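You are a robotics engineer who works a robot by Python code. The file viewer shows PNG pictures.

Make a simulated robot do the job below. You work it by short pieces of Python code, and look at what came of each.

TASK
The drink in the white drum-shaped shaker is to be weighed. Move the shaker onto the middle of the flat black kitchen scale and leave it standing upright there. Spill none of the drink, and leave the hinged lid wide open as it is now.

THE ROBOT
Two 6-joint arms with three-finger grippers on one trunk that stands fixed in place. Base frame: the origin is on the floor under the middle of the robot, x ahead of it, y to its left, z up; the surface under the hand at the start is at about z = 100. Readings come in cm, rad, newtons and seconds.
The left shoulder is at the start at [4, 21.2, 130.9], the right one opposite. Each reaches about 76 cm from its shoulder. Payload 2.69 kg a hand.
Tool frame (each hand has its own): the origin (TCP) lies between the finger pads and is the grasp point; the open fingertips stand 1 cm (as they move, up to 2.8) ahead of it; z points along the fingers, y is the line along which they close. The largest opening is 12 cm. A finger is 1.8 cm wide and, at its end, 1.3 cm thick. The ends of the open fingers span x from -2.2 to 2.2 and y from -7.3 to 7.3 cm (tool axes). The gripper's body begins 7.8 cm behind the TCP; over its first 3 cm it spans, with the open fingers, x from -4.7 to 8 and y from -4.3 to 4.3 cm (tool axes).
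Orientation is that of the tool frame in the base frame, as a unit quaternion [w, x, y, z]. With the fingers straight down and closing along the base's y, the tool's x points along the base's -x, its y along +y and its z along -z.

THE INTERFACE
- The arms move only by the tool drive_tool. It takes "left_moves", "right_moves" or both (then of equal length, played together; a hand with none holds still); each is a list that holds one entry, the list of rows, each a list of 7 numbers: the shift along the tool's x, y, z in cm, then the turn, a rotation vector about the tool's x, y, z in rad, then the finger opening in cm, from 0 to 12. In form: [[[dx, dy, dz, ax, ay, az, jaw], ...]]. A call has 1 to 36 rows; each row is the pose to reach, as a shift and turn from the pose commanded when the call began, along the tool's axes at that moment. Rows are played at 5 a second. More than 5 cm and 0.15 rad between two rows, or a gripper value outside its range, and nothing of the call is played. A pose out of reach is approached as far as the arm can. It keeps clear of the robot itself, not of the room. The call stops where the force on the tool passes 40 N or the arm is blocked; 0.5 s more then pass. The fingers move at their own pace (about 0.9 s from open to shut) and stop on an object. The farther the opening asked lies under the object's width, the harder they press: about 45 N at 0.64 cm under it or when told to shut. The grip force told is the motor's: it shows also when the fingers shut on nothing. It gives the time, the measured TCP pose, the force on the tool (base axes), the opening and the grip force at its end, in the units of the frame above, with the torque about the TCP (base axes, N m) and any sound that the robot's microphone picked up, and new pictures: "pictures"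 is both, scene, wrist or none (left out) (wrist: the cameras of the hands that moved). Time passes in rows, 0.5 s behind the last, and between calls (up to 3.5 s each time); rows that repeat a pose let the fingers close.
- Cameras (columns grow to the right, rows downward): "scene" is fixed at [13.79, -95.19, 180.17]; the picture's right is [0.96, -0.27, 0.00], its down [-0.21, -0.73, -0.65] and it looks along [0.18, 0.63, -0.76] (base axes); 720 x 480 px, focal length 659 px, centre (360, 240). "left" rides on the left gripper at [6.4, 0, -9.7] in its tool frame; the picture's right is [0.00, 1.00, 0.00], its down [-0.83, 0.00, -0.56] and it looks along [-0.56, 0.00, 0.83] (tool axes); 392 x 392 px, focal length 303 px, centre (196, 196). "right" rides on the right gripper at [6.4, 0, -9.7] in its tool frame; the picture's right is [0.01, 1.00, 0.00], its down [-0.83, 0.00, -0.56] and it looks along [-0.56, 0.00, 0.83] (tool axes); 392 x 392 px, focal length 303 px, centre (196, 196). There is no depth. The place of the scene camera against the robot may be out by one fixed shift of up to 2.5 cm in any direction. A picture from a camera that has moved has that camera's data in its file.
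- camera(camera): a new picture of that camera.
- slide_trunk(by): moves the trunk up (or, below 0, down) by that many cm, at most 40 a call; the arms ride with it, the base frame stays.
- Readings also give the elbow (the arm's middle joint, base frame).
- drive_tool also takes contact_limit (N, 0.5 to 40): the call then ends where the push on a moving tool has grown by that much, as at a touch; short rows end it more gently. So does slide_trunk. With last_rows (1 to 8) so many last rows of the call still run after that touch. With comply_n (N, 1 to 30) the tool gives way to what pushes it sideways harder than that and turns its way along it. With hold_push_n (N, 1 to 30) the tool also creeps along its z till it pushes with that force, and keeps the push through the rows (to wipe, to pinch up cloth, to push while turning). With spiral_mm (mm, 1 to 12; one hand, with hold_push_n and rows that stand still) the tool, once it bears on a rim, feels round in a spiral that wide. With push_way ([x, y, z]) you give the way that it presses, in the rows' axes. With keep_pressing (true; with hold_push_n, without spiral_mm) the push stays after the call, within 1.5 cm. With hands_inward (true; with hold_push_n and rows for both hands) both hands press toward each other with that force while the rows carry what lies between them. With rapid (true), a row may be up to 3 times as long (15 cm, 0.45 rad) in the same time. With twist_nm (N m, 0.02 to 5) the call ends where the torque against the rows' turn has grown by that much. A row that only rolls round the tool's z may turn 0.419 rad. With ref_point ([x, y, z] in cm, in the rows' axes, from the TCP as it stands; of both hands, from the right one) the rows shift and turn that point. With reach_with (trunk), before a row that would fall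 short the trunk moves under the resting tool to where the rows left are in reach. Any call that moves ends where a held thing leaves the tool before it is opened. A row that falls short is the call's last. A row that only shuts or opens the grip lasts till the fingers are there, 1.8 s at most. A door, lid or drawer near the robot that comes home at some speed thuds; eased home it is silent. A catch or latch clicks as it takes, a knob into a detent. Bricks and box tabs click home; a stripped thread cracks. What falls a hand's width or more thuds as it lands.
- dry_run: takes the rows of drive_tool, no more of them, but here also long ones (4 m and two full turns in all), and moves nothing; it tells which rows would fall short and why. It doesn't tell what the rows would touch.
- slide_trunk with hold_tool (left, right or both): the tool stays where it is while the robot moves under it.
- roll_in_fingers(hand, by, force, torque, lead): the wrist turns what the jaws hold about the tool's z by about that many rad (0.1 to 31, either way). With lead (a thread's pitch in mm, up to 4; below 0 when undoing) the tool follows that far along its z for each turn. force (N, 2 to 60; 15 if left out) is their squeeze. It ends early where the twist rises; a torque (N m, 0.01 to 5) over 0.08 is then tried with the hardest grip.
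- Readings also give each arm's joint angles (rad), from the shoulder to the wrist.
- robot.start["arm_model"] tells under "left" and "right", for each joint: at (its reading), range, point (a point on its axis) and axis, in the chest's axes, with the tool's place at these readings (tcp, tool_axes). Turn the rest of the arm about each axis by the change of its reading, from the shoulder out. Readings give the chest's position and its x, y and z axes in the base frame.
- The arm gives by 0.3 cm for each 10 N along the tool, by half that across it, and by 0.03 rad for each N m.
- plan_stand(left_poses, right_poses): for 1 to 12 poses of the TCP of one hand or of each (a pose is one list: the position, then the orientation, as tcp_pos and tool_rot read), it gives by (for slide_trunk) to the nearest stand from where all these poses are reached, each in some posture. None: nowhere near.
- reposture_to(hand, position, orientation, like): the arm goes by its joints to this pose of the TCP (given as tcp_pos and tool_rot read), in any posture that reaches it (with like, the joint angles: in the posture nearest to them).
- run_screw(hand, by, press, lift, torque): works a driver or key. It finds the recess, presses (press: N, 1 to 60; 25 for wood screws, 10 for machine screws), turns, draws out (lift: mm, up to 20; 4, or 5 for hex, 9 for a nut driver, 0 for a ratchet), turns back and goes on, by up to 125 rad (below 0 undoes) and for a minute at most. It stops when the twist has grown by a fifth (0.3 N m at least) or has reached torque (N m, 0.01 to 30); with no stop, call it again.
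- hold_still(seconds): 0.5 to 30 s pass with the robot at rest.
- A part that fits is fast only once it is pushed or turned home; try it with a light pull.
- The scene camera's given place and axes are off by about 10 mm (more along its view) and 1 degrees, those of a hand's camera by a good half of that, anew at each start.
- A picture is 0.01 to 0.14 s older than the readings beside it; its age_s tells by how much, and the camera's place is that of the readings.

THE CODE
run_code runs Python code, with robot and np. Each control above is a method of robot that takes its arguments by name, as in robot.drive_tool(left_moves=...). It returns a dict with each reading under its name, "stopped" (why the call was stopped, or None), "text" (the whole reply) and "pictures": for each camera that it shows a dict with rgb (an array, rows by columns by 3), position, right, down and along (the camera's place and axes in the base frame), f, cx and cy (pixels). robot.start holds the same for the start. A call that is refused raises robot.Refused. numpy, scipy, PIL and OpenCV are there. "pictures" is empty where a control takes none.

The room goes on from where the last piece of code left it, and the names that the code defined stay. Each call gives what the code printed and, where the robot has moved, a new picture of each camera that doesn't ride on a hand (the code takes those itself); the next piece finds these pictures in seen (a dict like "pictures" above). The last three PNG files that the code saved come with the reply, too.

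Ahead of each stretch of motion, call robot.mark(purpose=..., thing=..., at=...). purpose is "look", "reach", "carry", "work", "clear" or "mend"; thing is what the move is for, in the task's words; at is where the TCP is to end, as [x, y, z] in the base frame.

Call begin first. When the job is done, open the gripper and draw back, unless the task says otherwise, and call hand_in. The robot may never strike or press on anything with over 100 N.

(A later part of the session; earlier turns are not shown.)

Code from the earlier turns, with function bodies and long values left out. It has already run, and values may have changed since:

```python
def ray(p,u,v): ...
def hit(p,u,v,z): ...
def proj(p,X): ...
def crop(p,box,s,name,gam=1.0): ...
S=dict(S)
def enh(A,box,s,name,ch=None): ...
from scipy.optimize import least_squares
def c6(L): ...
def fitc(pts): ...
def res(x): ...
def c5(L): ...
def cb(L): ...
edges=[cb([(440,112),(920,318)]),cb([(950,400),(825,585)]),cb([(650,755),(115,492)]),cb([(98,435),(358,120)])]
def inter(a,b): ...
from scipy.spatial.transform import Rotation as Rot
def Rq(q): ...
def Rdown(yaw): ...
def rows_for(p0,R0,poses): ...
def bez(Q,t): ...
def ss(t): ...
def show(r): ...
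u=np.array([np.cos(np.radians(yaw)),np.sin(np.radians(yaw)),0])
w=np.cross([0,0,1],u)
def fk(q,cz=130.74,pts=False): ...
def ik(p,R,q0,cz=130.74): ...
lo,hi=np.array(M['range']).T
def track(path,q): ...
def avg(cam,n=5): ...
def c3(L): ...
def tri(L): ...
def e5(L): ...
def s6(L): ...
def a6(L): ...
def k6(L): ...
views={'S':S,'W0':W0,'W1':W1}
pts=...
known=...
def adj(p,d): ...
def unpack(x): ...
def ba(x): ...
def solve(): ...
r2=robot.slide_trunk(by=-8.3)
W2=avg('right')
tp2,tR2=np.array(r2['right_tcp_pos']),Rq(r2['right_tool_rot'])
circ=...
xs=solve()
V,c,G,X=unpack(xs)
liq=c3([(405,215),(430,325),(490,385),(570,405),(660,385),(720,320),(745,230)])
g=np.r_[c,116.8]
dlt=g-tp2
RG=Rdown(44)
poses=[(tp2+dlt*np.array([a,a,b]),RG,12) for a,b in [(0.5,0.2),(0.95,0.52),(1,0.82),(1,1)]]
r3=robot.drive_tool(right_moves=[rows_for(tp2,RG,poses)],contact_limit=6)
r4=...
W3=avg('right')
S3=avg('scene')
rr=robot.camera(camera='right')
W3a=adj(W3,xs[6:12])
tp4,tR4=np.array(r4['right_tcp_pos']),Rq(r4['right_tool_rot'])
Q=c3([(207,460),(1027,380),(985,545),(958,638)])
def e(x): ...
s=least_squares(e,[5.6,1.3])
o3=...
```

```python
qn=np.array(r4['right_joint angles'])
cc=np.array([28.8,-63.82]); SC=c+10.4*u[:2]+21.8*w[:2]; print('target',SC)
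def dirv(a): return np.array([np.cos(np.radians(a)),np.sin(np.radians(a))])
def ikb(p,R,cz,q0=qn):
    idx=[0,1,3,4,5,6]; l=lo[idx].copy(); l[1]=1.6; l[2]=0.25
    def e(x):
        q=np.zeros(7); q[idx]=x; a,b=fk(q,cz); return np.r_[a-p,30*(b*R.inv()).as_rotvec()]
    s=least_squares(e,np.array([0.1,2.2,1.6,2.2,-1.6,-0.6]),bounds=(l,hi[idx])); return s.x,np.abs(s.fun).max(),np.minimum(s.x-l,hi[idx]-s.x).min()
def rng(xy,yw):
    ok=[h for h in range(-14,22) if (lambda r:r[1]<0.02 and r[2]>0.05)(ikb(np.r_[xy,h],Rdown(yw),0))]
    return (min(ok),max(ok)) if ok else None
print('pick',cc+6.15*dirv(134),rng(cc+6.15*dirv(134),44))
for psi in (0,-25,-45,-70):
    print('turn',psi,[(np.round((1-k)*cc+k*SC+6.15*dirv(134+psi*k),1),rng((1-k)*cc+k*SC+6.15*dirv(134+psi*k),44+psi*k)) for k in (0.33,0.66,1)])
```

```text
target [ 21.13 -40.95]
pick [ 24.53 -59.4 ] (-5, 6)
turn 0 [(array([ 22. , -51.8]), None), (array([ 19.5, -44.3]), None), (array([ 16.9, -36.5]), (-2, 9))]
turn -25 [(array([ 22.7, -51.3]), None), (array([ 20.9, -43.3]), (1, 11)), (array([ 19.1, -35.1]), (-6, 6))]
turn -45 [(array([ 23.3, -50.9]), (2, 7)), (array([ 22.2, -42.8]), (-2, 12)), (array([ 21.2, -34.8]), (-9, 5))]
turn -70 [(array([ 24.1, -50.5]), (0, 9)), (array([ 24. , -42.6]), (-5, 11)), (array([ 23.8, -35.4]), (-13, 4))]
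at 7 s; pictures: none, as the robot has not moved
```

```python
gp=cc+6.15*dirv(134)
for h in (-3,-1.5,0,1.5,3): print('pick',h,ikb(np.r_[gp,h],Rdown(44),0))
for psi in (0,-15):
    pl=SC+6.15*dirv(134+psi); print('turn',psi)
    for k in np.linspace(0,1,11):
        xy=bez([gp,[26.5,-45],pl],k); x,e_,m=ikb(np.r_[xy,3],Rdown(44+psi*k),0); print('  ',xy,x,round(e_,2),round(m,2))
    for h in (1.5,0,-1): print('   place',h,ikb(np.r_[pl,h],Rdown(44+psi),0))
# pad geometry from the hand picture (single finger, x=-0.9 edge)
for q in [(199,580),(35,815),(0,868),(135,1130)]:
    o,d=ray(V['W2'],*c3([q])[0]); o=tR2.inv().apply(o-tp2); d=tR2.inv().apply(d); print(o+d*(-0.9-o[0])/d[0])
```

```text
pick -3 (array([ 0.19,  1.94,  1.18,  1.84, -1.89, -1.15]), np.float64(3.197442310920451e-14), np.float64(0.11911847437126433))
pick -1.5 (array([ 0.14,  2.  ,  1.13,  1.91, -1.88, -1.19]), np.float64(3.552713678800501e-14), np.float64(0.13027925848172095))
pick 0 (array([ 0.09,  2.06,  1.07,  1.96, -1.88, -1.23]), np.float64(2.1316282072803006e-14), np.float64(0.1314854491120312))
pick 1.5 (array([ 0.04,  2.11,  1.01,  2.02, -1.88, -1.27]), np.float64(4.263256414560601e-14), np.float64(0.12446178468710434))
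pick 3 (array([-0.01,  2.15,  0.93,  2.06, -1.9 , -1.32]), np.float64(2.842170943040401e-14), np.float64(0.10987831927321778))
turn 0
   [ 24.53 -59.4 ] [-0.01  2.15  0.93  2.06 -1.9  -1.32] 0.0 0.11
   [ 24.81 -56.58] [ 0.09  2.15  1.12  2.06 -1.9  -1.16] 0.0 0.11
   [ 24.85 -53.87] [ 0.17  2.14  1.28  2.08 -1.89 -1.03] 0.0 0.11
   [ 24.67 -51.29] [ 0.23  2.15  1.41  2.11 -1.89 -0.91] 0.0 0.12
   [ 24.25 -48.83] [ 0.29  2.16  1.53  2.14 -1.88 -0.81] 0.0 0.13
   [ 23.6  -46.48] [ 0.34  2.17  1.64  2.18 -1.87 -0.71] 0.0 0.14
   [ 22.71 -44.25] [ 0.39  2.18  1.74  2.23 -1.86 -0.63] 0.0 0.15
   [ 21.6  -42.14] [ 0.44  2.2   1.83  2.28 -1.85 -0.55] 0.0 0.16
   [ 20.25 -40.15] [ 0.49  2.22  1.92  2.33 -1.84 -0.48] 0.0 0.17
   [ 18.67 -38.28] [ 0.55  2.24  2.    2.38 -1.83 -0.42] 0.0 0.18
   [ 16.86 -36.53] [ 0.62  2.27  2.08  2.44 -1.82 -0.37] 0.0 0.19
   place 1.5 (array([ 0.65,  2.2 ,  2.13,  2.41, -1.83, -0.3 ]), np.float64(3.126388037344441e-13), np.float64(0.17464051332753616))
   place 0 (array([ 0.68,  2.1 ,  2.19,  2.37, -1.86, -0.22]), np.float64(7.105427357601002e-15), np.float64(0.14633906736957436))
   place -1 (array([ 0.71,  2.03,  2.22,  2.34, -1.89, -0.16]), np.float64(1.583581336042612e-11), np.float64(0.11412896116863713))
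turn -15
   [ 24.53 -59.4 ] [-0.01  2.15  0.93  2.06 -1.9  -1.32] 0.0 0.11
   [ 24.82 -56.57] [ 0.09  2.15  1.12  2.06 -1.9  -1.14] 0.0 0.11
   [ 24.9  -53.84] [ 0.17  2.15  1.28  2.08 -1.89 -0.97] 0.0 0.11
   [ 24.78 -51.21] [ 0.23  2.15  1.41  2.11 -1.88 -0.83] 0.0 0.12
   [ 24.45 -48.67] [ 0.28  2.16  1.53  2.15 -1.87 -0.7 ] 0.0 0.14
   [ 23.92 -46.24] [ 0.32  2.18  1.63  2.2  -1.85 -0.58] 0.0 0.15
   [ 23.18 -43.91] [ 0.36  2.2   1.73  2.25 -1.83 -0.47] 0.0 0.18
   [ 22.23 -41.68] [ 0.4   2.23  1.83  2.3  -1.81 -0.38] 0.0 0.2
   [ 21.08 -39.54] [ 0.44  2.26  1.92  2.35 -1.78 -0.29] 0.0 0.23
   [ 19.72 -37.51] [ 0.49  2.3   2.    2.41 -1.76 -0.21] 0.0 0.25
   [ 18.15 -35.57] [ 0.54  2.35  2.08  2.48 -1.73 -0.15] 0.0 0.22
   place 1.5 (array([ 0.56,  2.28,  2.13,  2.44, -1.73, -0.09]), np.float64(4.04298816647497e-12), np.float64(0.2800286026182728))
   place 0 (array([ 0.58,  2.21,  2.18,  2.39, -1.74, -0.02]), np.float64(1.9895196601282805e-13), np.float64(0.2719953430347388))
   place -1 (array([ 0.6 ,  2.15,  2.22,  2.36, -1.75,  0.03]), np.float64(4.014566457044566e-13), np.float64(0.2586819475134057))
[-0.9  -5.95  1.13]
[-0.9  -6.14 -3.32]
[-0.9  -6.15 -4.01]
[-0.9  -3.8  -6.48]
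at 7 s; pictures: none, as the robot has not moved
```

```python
gp=cc+6.1*dirv(134)
pc=np.array([28.82,-63.9,116.8])
top=np.r_[gp,120.6]
poses=[(pc,RG,12)]
for a,b,j in [(0,0.3,12),(0.05,0.68,12),(0.25,0.95,10.6),(0.55,1,8.8),(0.85,1,7.2),(1,1,6.4)]:
    poses.append((pc+(top-pc)*np.array([a,a,b]),RG,j))
rows=rows_for(pc,RG,poses)
d=robot.dry_run(right_moves=[rows]); print(d['text'])
if 'fall short' not in d['text']:
    robot.mark(purpose='mend',thing='white drum-shaped shaker',at=[float(gp[0]),float(gp[1]),113.3])
    r5=robot.drive_tool(right_moves=[rows]); show(r5)
    W5=avg('right',3); crop(W5,(0,0,392,392),3,'a.png',0.8)
```

```text
every row is in reach
stopped None
time_s 10.0
right_tcp_pos [24.7, -59.26, 120.46]
right_tool_rot [0.0, -0.376, 0.927, -0.003]
right_force [1.1, 0.2, -0.8]
right_moment [-0.08, 0.05, -0.02]
right_finger_gap 6.41
right_finger_force 0.1
right_joint angles [0.154, 1.984, 0.0, 1.157, 1.888, -1.871, -1.169]
chest position [-0.02, -0.11, 122.58]
at 10 s; pictures: scene, a.png
```

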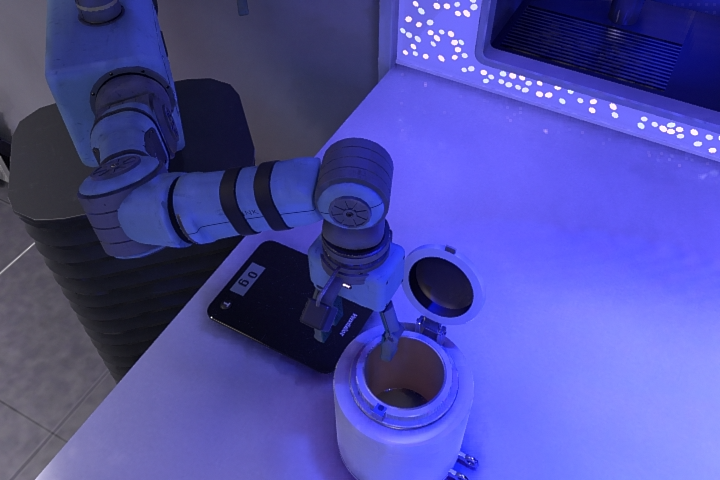

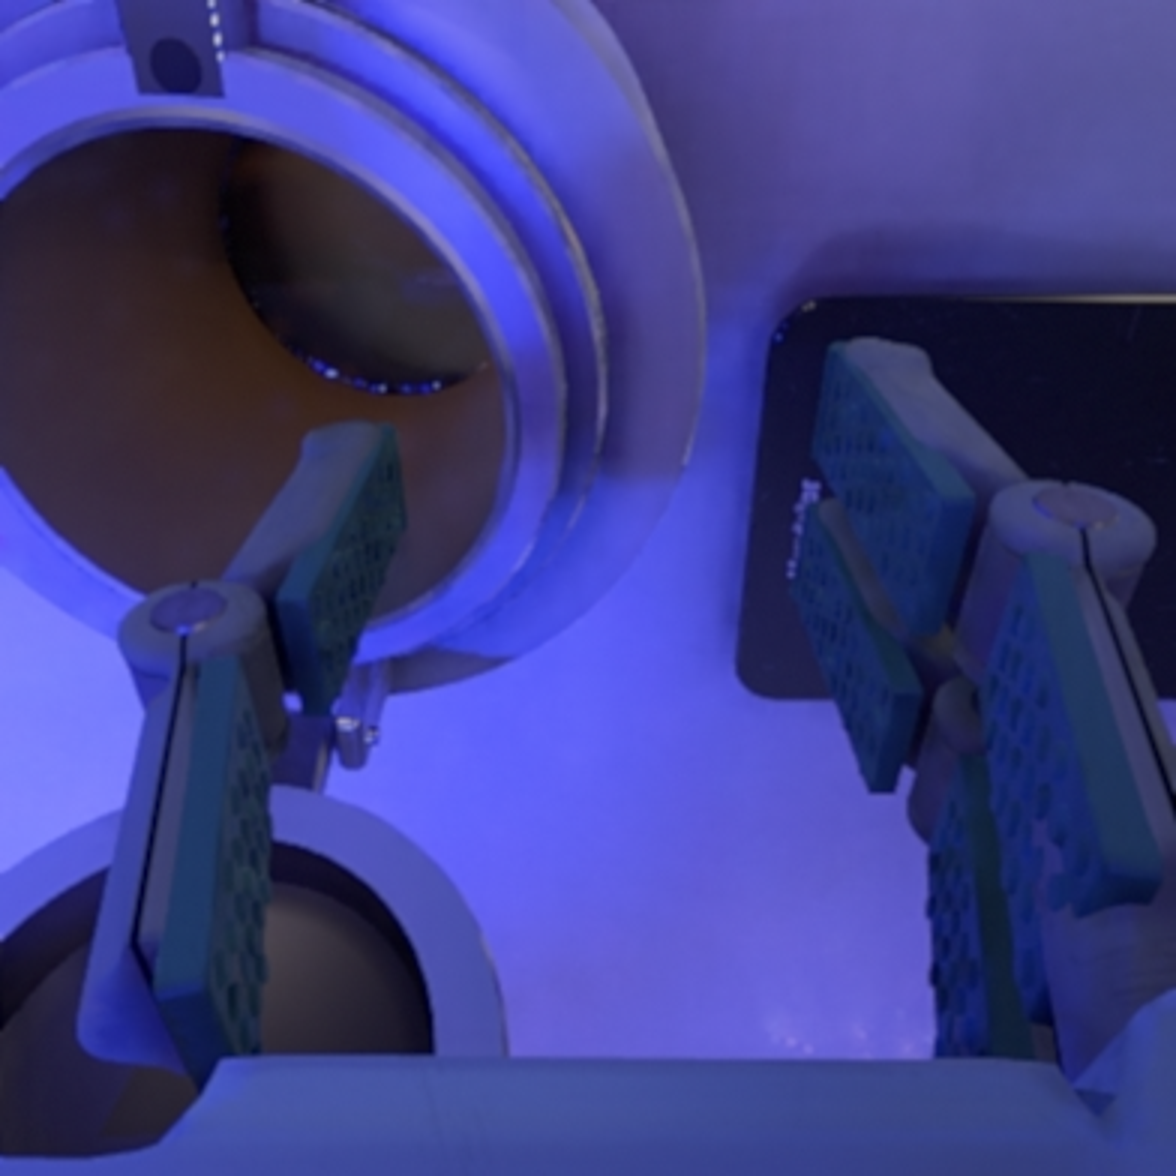

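```python
W5a=adj(W5,xs[6:12])
i5=c3([(10,195),(90,145),(190,128),(300,155),(410,225),(480,320),(505,430),(480,530),(400,605),(110,580),(10,478)])
cf=fitc(np.array([hit(W5a,*q,116.37) for q in i5])); print(np.round(cf,2))
rel=np.array(r5['right_tcp_pos'])-np.r_[cf[:2],0]; print('u,w',rel@u,rel@w)
if abs(rel@u)<0.45 and abs(rel@w-6.1)<0.35:
    robot.mark(purpose='reach',thing='white drum-shaped shaker',at=[float(gp[0]),float(gp[1]),113.2])
    r6=robot.slide_trunk(by=-7.3,contact_limit=6); show(r6)
    if r6['stopped'] is None:
        r7=robot.drive_tool(right_moves=[[[0,0,0,0,0,0,j] for j in (4.2,2.2)]]); show(r7)
    W7=avg('right',3); crop(W7,(0,0,392,392),3,'a.png',0.8)
    S7=avg('scene',3); crop(S7,(280,220,510,480),4,'b.png',0.7)
```

```text
[ 28.74 -63.94   4.4    0.04]
u,w 0.34424528546726724 6.1745827539131035
stopped None
time_s 15.1
right_tcp_pos [24.87, -59.32, 113.33]
right_tool_rot [-0.001, -0.377, 0.926, -0.001]
right_force [0.1, 0.7, -0.3]
right_moment [0.0, 0.02, 0.02]
right_finger_gap 6.41
right_finger_force 0.0
right_joint angles [0.145, 1.988, 0.0, 1.145, 1.894, -1.873, -1.178]
chest position [-0.1, -0.02, 115.2]
stopped None
time_s 16.2
right_tcp_pos [24.4, -59.5, 113.25]
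right_tool_rot [-0.001, -0.372, 0.928, -0.003]
right_force [-2.0, -2.0, 0.3]
right_moment [-0.05, -0.05, -0.17]
right_finger_gap 3.81
right_finger_force 45.4
right_joint angles [0.152, 1.984, 0.0, 1.15, 1.888, -1.874, -1.166]
chest position [-0.01, -0.07, 115.25]
at 16 s; pictures: scene, a.png, b.png
```

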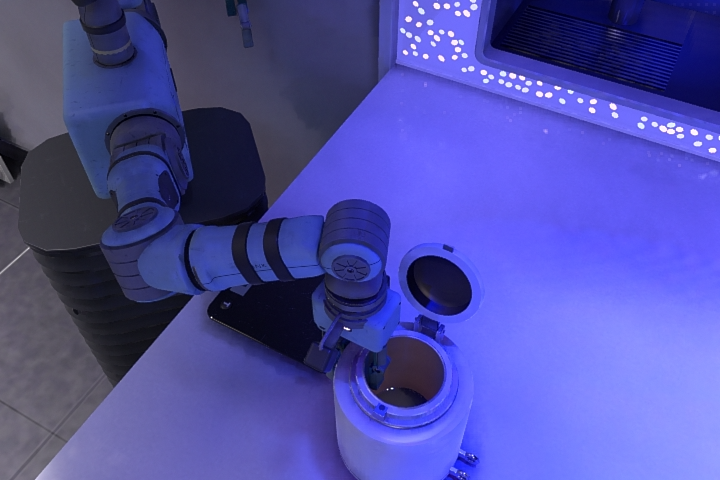

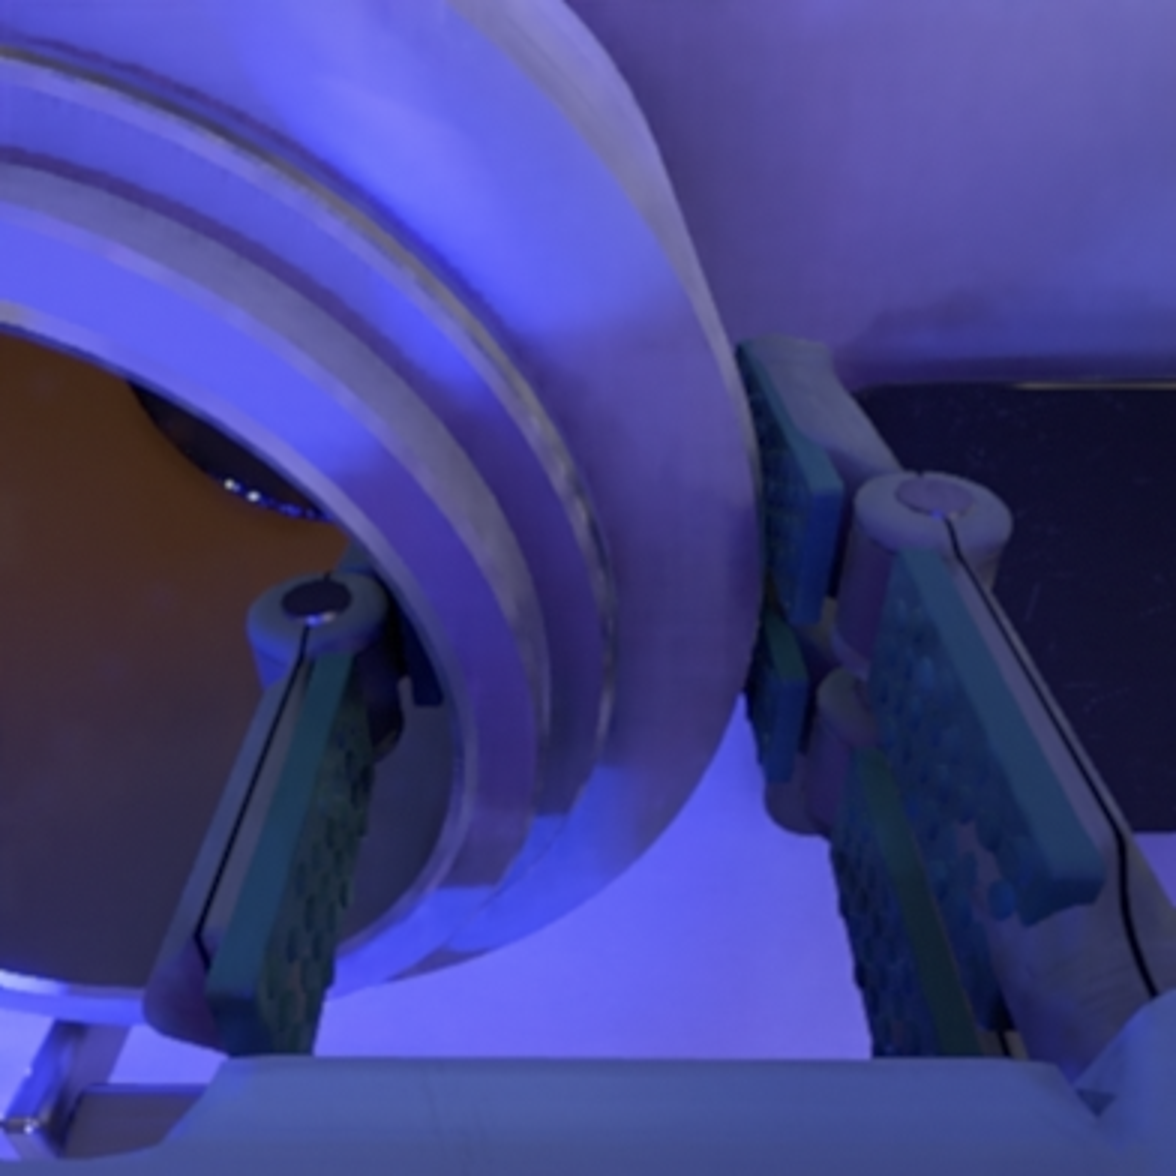

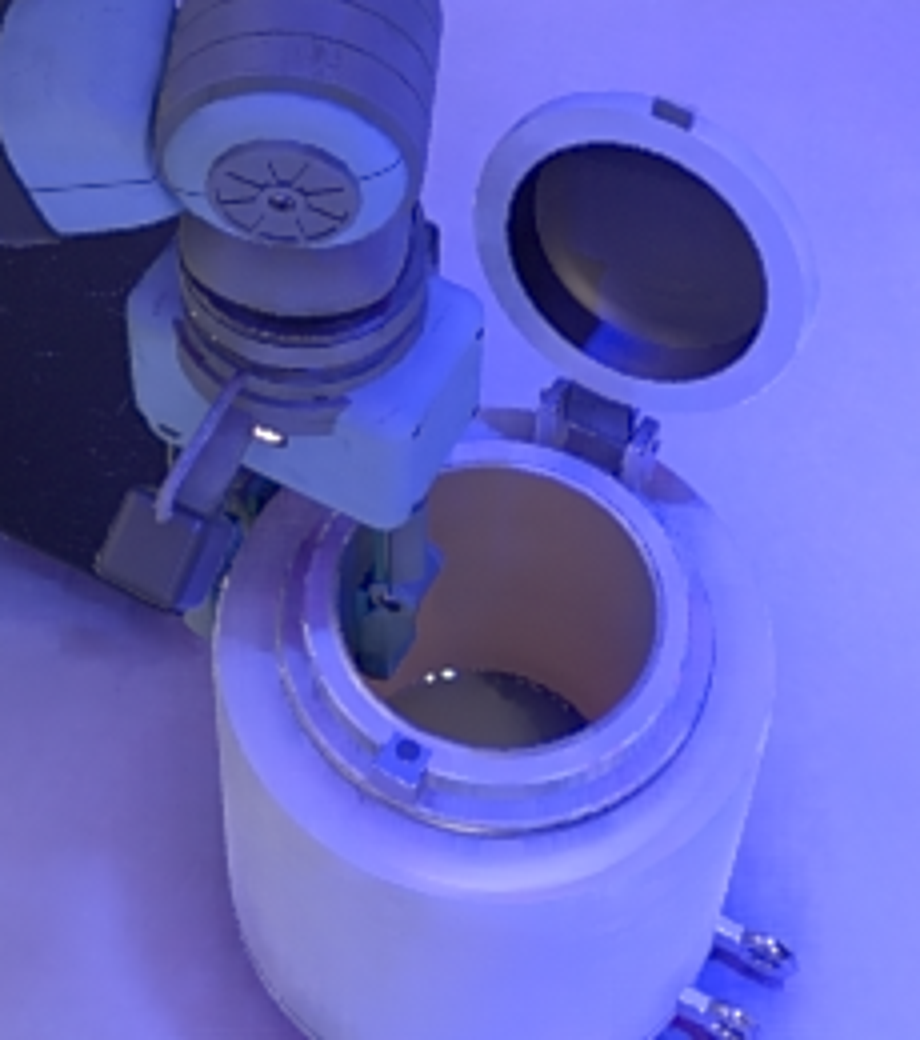

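```python
pl=SC+6.1*dirv(134)
robot.mark(purpose='carry',thing='white drum-shaped shaker',at=[float(pl[0]),float(pl[1]),115.2])
r8=robot.drive_tool(right_moves=[[[0,0,-5.0*float(ss((i+1)/7)),0,0,0,2.2] for i in range(7)]]); show(r8); print([l for l in r8['text'].split('\n') if 'sound' in l or 'hear' in l])
W8=avg('right',3); crop(W8,(0,0,392,392),3,'a.png',0.8)
S8=avg('scene',3); crop(S8,(280,220,510,480),4,'b.png',0.7);
```

```text
stopped None
time_s 18.7
right_tcp_pos [24.66, -59.35, 118.19]
right_tool_rot [-0.001, -0.373, 0.928, 0.002]
right_force [-0.9, 0.6, -10.9]
right_moment [0.41, 0.45, 0.04]
right_finger_gap 3.77
right_finger_force 45.5
right_joint angles [-0.01, 2.161, 0.0, 0.939, 2.07, -1.897, -1.311]
chest position [0.05, -0.14, 115.21]
[]
at 19 s; pictures: scene, a.png, b.png
```

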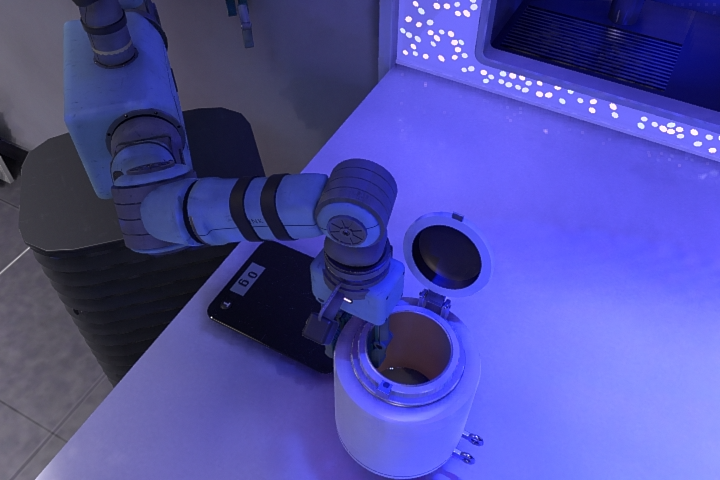

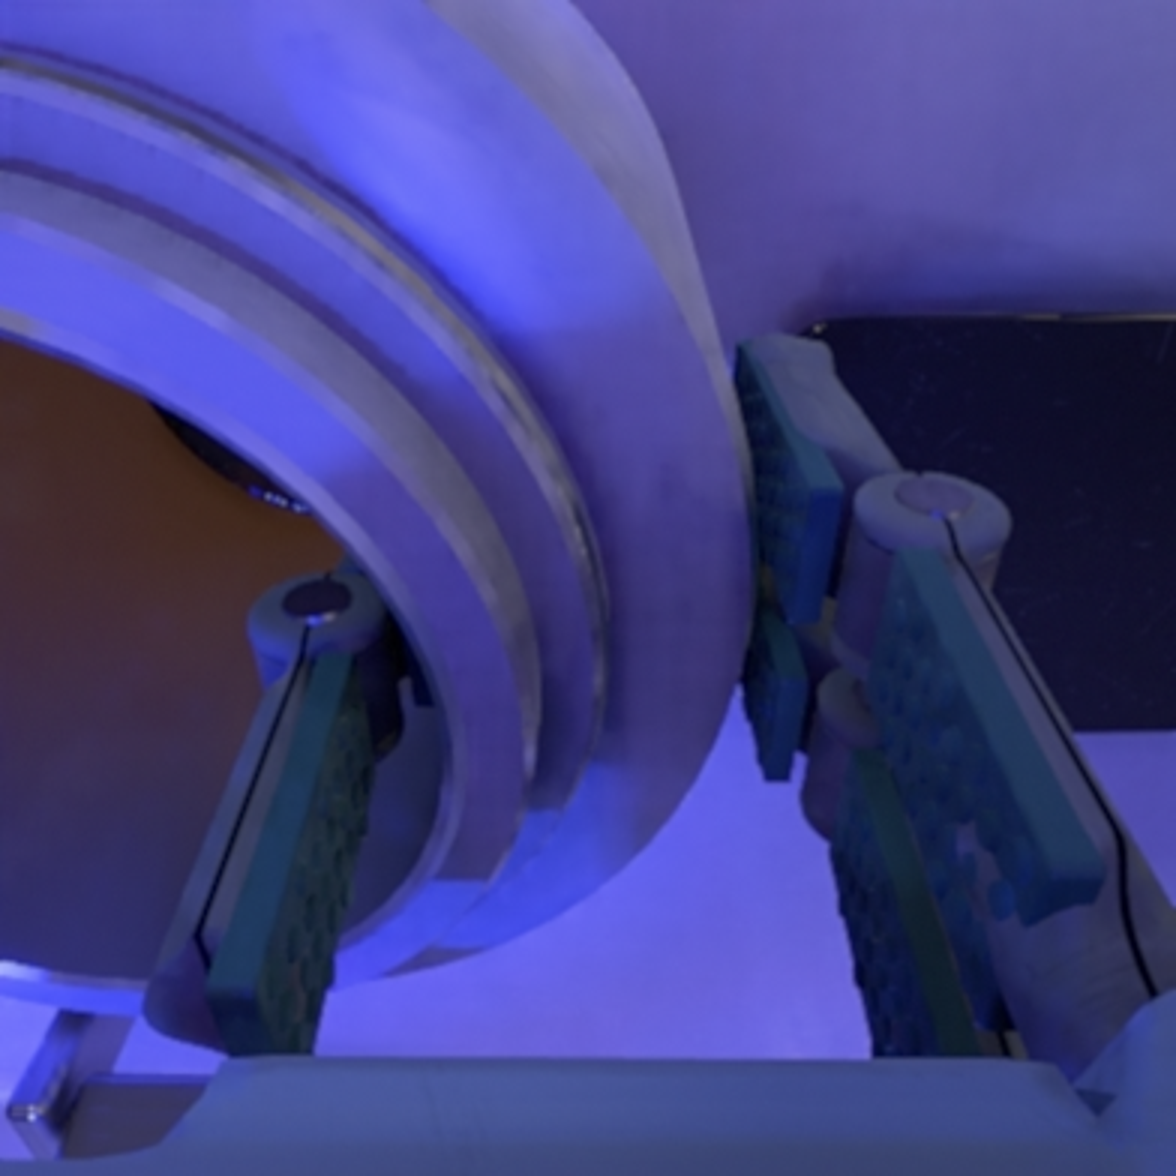

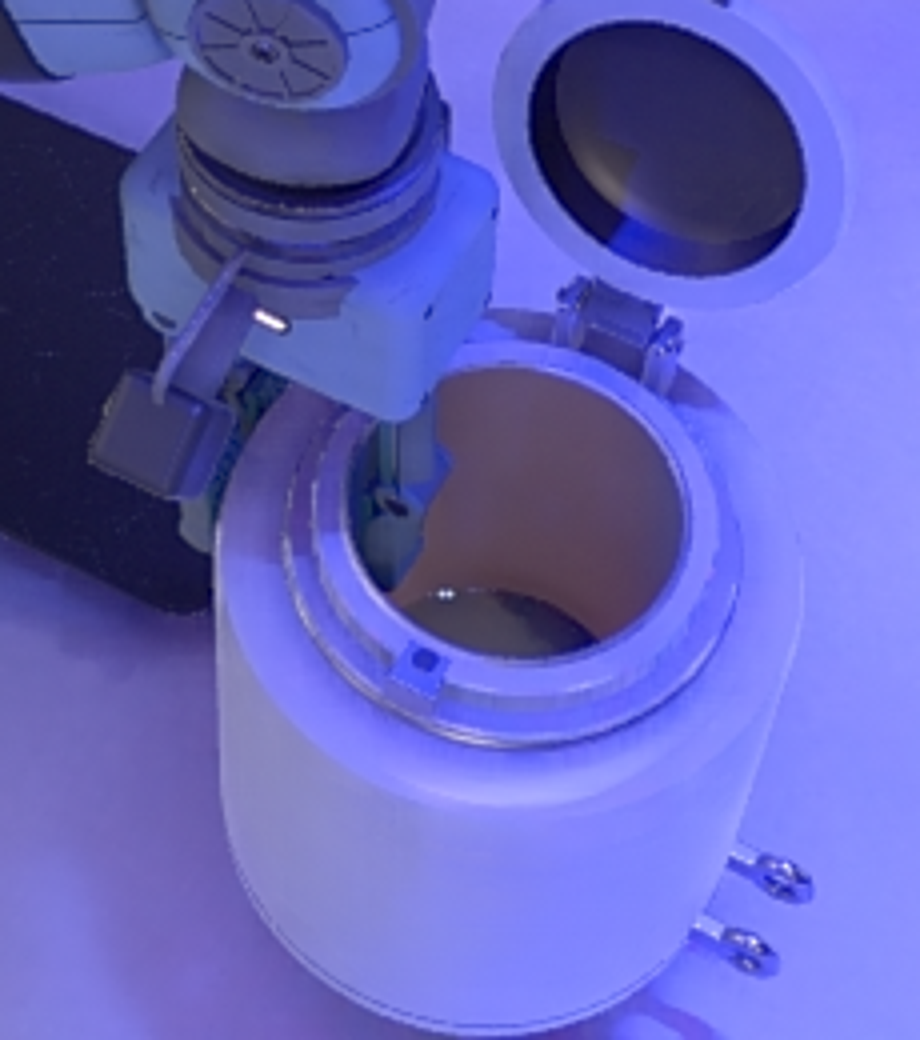

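```python
def b4(L): return np.array(L,float)/4+[280,220]
def fitpose(obs,x0):
    def e(x):
        R=Rot.from_rotvec([x[3],x[4],0]); n=R.apply([0,0,1]); out=[]
        for p,h,r,Q in obs:
            cen=x[:3]+n*h
            for q in Q:
                o,d=ray(p,*q); t=((cen-o)@n)/(d@n); out.append((np.linalg.norm(o+t*d-cen)-r))
        return out
    s=least_squares(e,x0); n=Rot.from_rotvec([*s.x[3:],0]).apply([0,0,1])
    print('base',s.x[:3],'lean to u,w deg',np.degrees([n@u,n@w]),'rms',np.std(s.fun)); return s.x,n
x7,n7=fitpose([(V['S'],16.32,4.42,b4([(490,467),(590,497),(645,560),(657,620),(630,695),(570,738),(500,748),(430,732),(375,690)])),
 (V['S'],0.2,7.87,b4([(238,935),(255,975),(285,1015),(312,1038),(665,1036)])),
 (adj(W7,xs[6:12]),16.32,4.42,c3([(10,332),(130,380),(250,447),(340,530),(450,760),(400,895),(100,985),(10,968)]))],[28.7,-63.8,100,0,0])
x8,n8=fitpose([(V['S'],16.32,4.42,b4([(500,366),(600,388),(665,450),(686,520),(660,600),(595,648),(520,660),(450,645),(385,598)])),
 (V['S'],0.2,7.87,b4([(232,870),(270,942),(340,1000),(420,1030),(500,1038),(580,1022),(650,985)])),
 (adj(W8,xs[6:12]),16.32,4.42,c3([(10,343),(150,400),(250,462),(330,530),(442,760),(395,890),(100,977),(10,960)]))],[28.7,-63.8,105,0,0])
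tp8,tR8=np.array(r8['right_tcp_pos']),Rq(r8['right_tool_rot'])
print('base rel TCP u,w,z',(x8[:3]-tp8)@u,(x8[:3]-tp8)@w,(x8[:3]-tp8)[2])
```

```text
base [ 28.78 -63.8   99.83] lean to u,w deg [0.55 0.31] rms 0.08903422739684289
base [ 28.55 -63.52 104.92] lean to u,w deg [ 0.76 -1.83] rms 0.044250987698415796
base rel TCP u,w,z -0.0952230792055605 -5.701032380134456 -13.267577809238773
at 19 s; pictures: none, as the robot has not moved
```

```python
Rc=Rot.from_rotvec(np.cross([0,0,1],w)*np.radians(1.9)-np.cross([0,0,1],u)*np.radians(0.3))
print('levelled axis',Rc.apply(n8))
off=Rc.apply(x8[:3]-tp8); pl=SC-off[:2]; print(off,pl)
N2=22; poses=[]
for i in range(N2):
    t=(i+1)/N2; k=t**3*(10-15*t+6*t*t)
    poses.append((np.r_[bez([tp8[:2],[26.5,-45],pl],k),tp8[2]-1.7*ss((t-0.6)/0.4)],Rot.from_rotvec(Rc.as_rotvec()*k)*tR8,2.2))
rows=rows_for(tp8,tR8,poses)
d=robot.dry_run(right_moves=[rows+rows_for(tp8,tR8,[(np.r_[pl,114.5],poses[-1][1],2.2)])]); print(d['text'])
if 'fall short' not in d['text']:
    robot.mark(purpose='carry',thing='white drum-shaped shaker',at=[float(pl[0]),float(pl[1]),115.1])
    r9=robot.drive_tool(right_moves=[rows]); show(r9)
    W9=avg('right',3); crop(W9,(0,0,392,392),3,'a.png',0.7)
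    S9=avg('scene',3); crop(S9,(180,130,420,390),4,'b.png',0.6)
```

```text
levelled axis [0.   0.01 1.  ]
[  4.24  -4.43 -13.07] [ 16.89 -36.52]
every row is in reach
stopped None
time_s 24.1
right_tcp_pos [16.84, -36.44, 116.44]
right_tool_rot [0.008, -0.374, 0.927, -0.015]
right_force [-0.9, 0.0, -10.4]
right_moment [0.44, 0.49, 0.01]
right_finger_gap 3.77
right_finger_force 44.8
right_joint angles [0.674, 2.196, 0.0, 2.169, 2.393, -1.82, -0.283]
chest position [0.04, -0.09, 115.15]
at 24 s; pictures: scene, a.png, b.png
```

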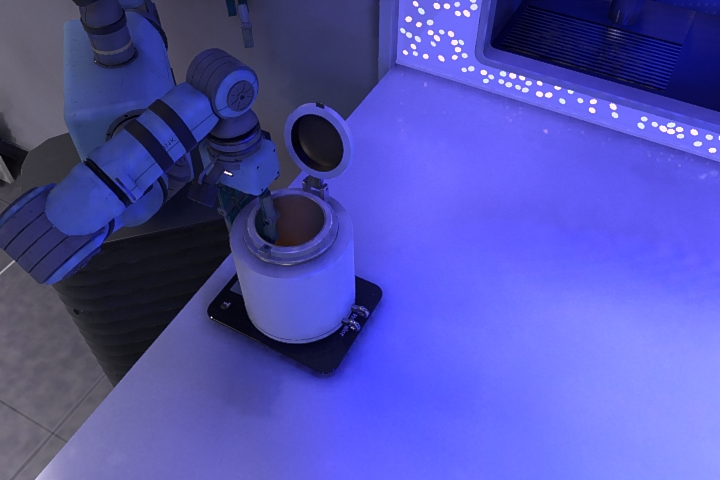

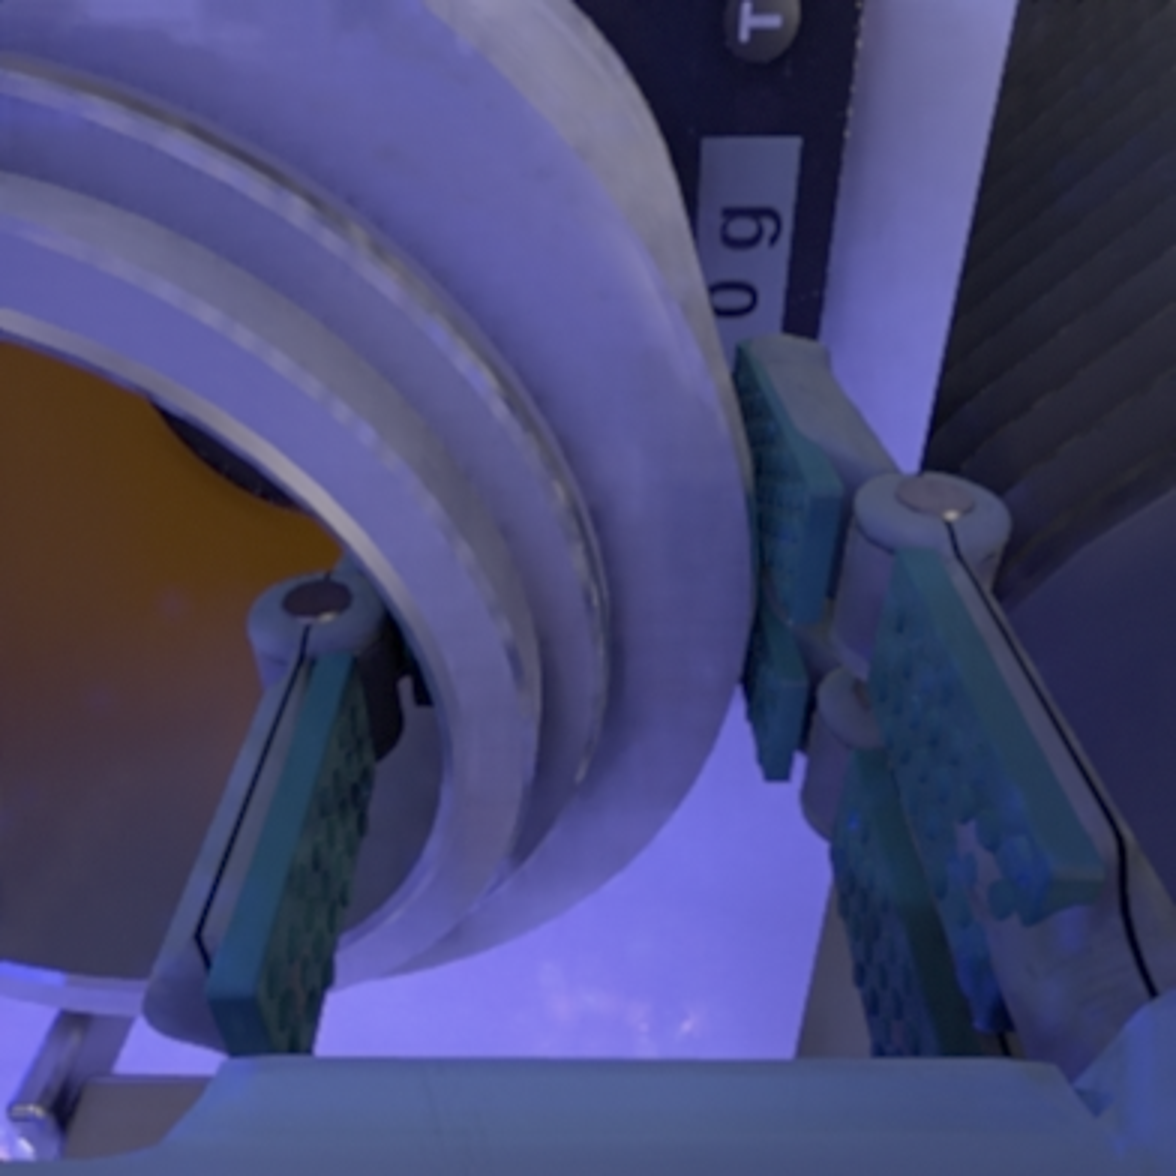

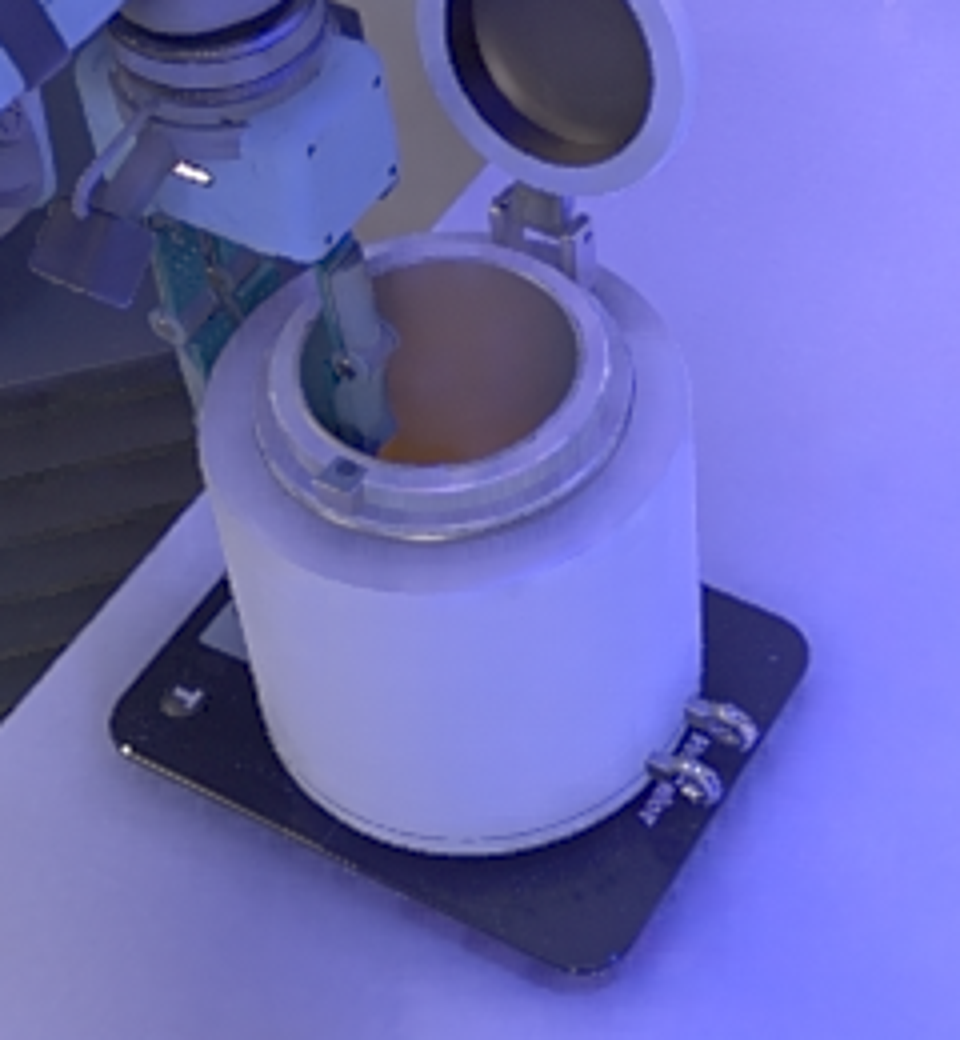

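```python
def d4(L): return np.array(L,float)/4+[180,130]
x9,n9=fitpose([(V['S'],16.32,4.42,d4([(440,258),(520,275),(565,315),(577,355),(555,410),(500,450),(430,466),(380,460),(320,420),(302,370)])),
 (V['S'],0.2,7.87,d4([(265,750),(295,795),(350,832),(410,852),(470,857),(540,846),(600,820),(640,790)])),
 (adj(W9,xs[6:12]),16.32,4.42,c3([(10,343),(150,400),(250,462),(330,530),(442,760),(395,890),(100,977),(10,960)]))],[21,-41,103.4,0,0])
mid=np.r_[c+10.4*u[:2]+22.4*w[:2],0]; eu,ew=(x9[:3]-mid)@u,(x9[:3]-mid)@w; print('off middle',eu,ew)
tp9,tR9=np.array(r9['right_tcp_pos']),Rq(r9['right_tool_rot'])
if abs(eu)<0.4 and abs(ew+0.6)<0.5:
    poses=[(tp9-eu*u*min(1,(i+1)/3)-[0,0,z],tR9,2.2) for i,z in enumerate([0.3,0.65,0.95,1.15,1.3,1.45,1.6,1.75,1.9,2.05,2.2])]
    r10=robot.drive_tool(right_moves=[rows_for(tp9,tR9,poses)],contact_limit=9); print(r10['text'])
    W10=avg('right',3); crop(W10,(0,0,392,392),3,'a.png',0.7)
```

```text
base [ 21.05 -41.27 103.35] lean to u,w deg [1.22 0.92] rms 0.0932491025449743
off middle -0.275520600392771 -0.7712524625965694
time_s: 26.4
left_tcp_pos: [25.25, 28.94, 106.02]
left_tool_rot: [0.0, 0.0, 1.0, -0.001]
left_force: [-0.3, -0.2, -0.6]
left_moment: [0.0, -0.02, 0.0]
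left_finger_gap: 12.02
left_finger_force: 0.1
left_joint angles: [0.04, 2.562, 0.0, 2.353, -0.721, 0.972, -2.656]
left_elbow: [5.98, 37.37, 139.97]
right_tcp_pos: [16.95, -36.28, 115.07]
right_tool_rot: [0.008, -0.374, 0.927, -0.014]
right_force: [0.0, 0.3, -9.9]
right_moment: [0.39, 0.52, 0.01]
right_finger_gap: 3.77
right_finger_force: 44.5
right_joint angles: [0.688, 2.129, 0.0, 2.215, 2.365, -1.826, -0.22]
right_elbow: [-3.7, -46.25, 129.1]
right joints allow a turn about the tool's z of: [3.142, -2.793]
trunk travel left (down, up): [-27.9, 21.8]
chest position: [0.04, -0.09, 115.15]
chest axes: [[1.0, 0.0, -0.0006], [0.0, 1.0, 0.0011], [0.0006, -0.0011, 1.0]]
stopped in row 9 (right hand): the force on the tool changed by as much as was asked; the commanded pose now lies on the row's line, as far along as the tool got
at 26 s; pictures: scene, a.png
```

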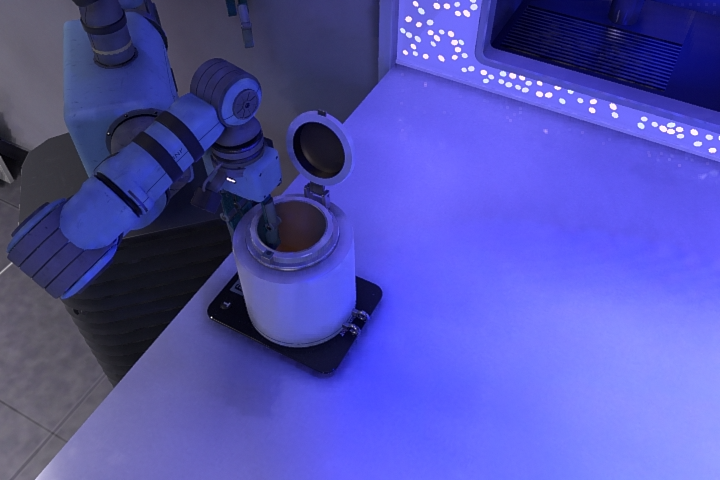

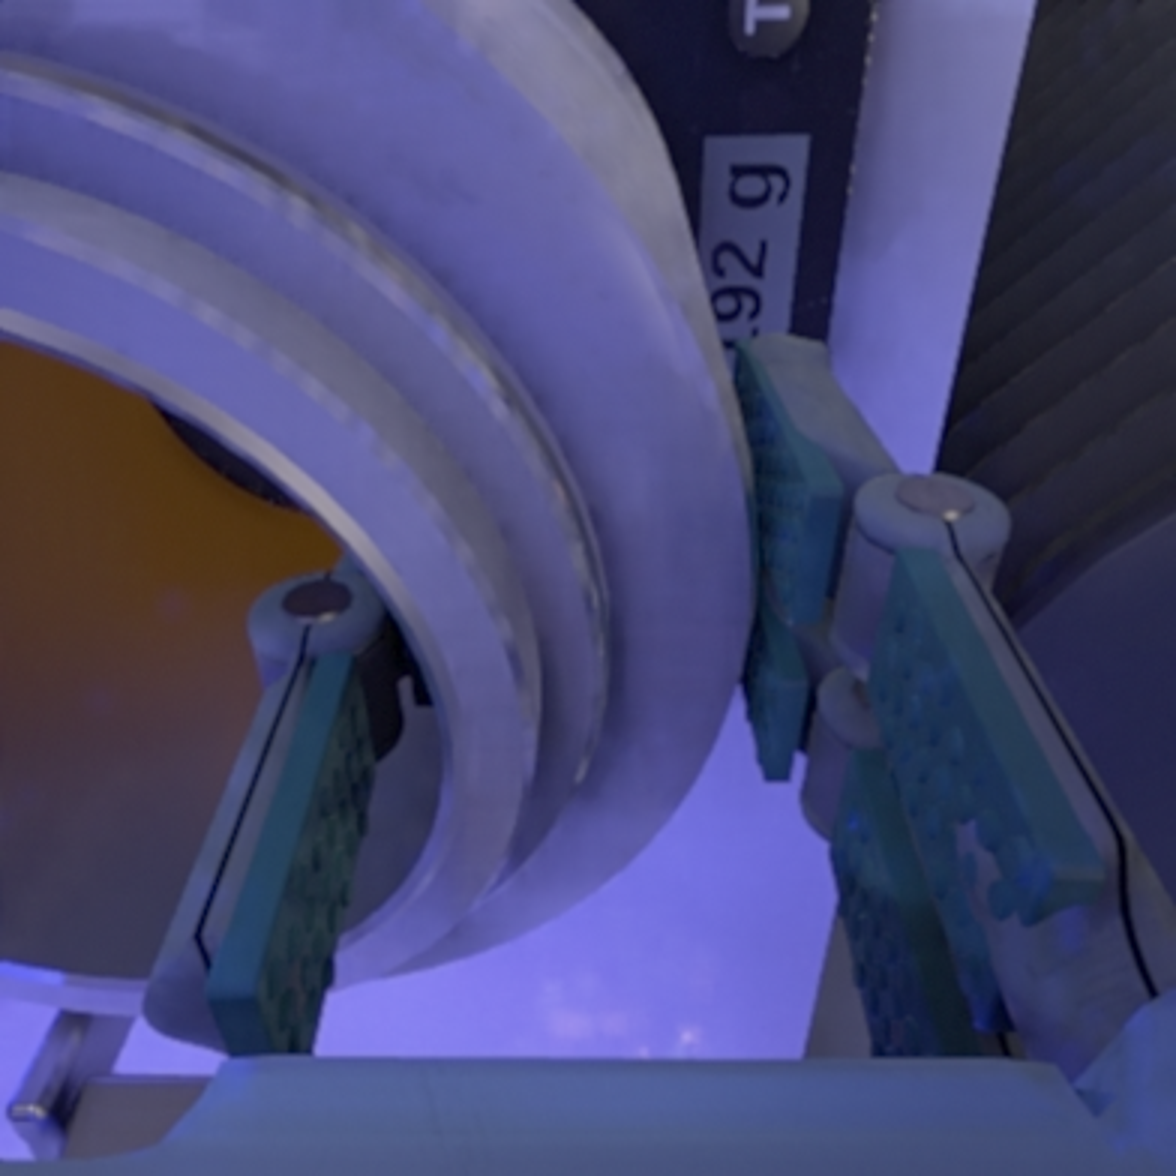

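```python
r11=robot.drive_tool(right_moves=[[[0,0,0.17,0,0,0,2.2],[0,0,0.32,0,0,0,2.2]]]); show(r11)
if r11['right_force'][2]>-5:
    robot.mark(purpose='clear',thing='white drum-shaped shaker',at=[17.0,-36.3,135.0])
    r12=robot.drive_tool(right_moves=[[[0,0,0,0,0,0,j] for j in (4.2,6.4)]]); print(r12['text'])
    W12=avg('right',3); crop(W12,(0,0,392,392),3,'a.png',0.7)
```

```text
stopped None
time_s 27.3
right_tcp_pos [16.95, -36.25, 115.07]
right_tool_rot [0.007, -0.374, 0.927, -0.015]
right_force [2.6, -1.1, 3.2]
right_moment [0.37, 0.62, 0.01]
right_finger_gap 3.77
right_finger_force 44.9
right_joint angles [0.689, 2.126, 0.0, 2.217, 2.361, -1.829, -0.216]
chest position [-0.08, -0.07, 115.31]
time_s: 29.2
left_tcp_pos: [25.11, 29.02, 106.15]
left_tool_rot: [0.001, 0.0, 1.0, -0.001]
left_force: [-1.6, 0.4, -0.1]
left_mean force: [0.02, 0.12, -0.06]
left_moment: [0.0, 0.01, -0.01]
left_finger_gap: 12.02
left_finger_force: 0.1
left_joint angles: [0.038, 2.56, 0.0, 2.353, -0.721, 0.972, -2.656]
left_elbow: [5.98, 37.37, 139.97]
right_tcp_pos: [16.88, -36.22, 115.15]
right_tool_rot: [0.008, -0.374, 0.927, -0.016]
right_force: [0.6, 0.0, -0.2]
right_mean force: [0.19, 0.26, -1.89]
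right_moment: [-0.01, -0.01, 0.0]
right_finger_gap: 6.46
right_finger_force: 0.0
right_joint angles: [0.693, 2.128, 0.0, 2.217, 2.363, -1.829, -0.216]
right_elbow: [-3.91, -46.18, 128.82]
right joints allow a turn about the tool's z of: [3.142, -2.793]
trunk travel left (down, up): [-27.9, 21.8]
chest position: [-0.1, -0.05, 115.3]
chest axes: [[1.0, 0.0, -0.0001], [0.0, 1.0, 0.0], [0.0001, 0.0, 1.0]]
at 29 s; pictures: scene, a.png
```

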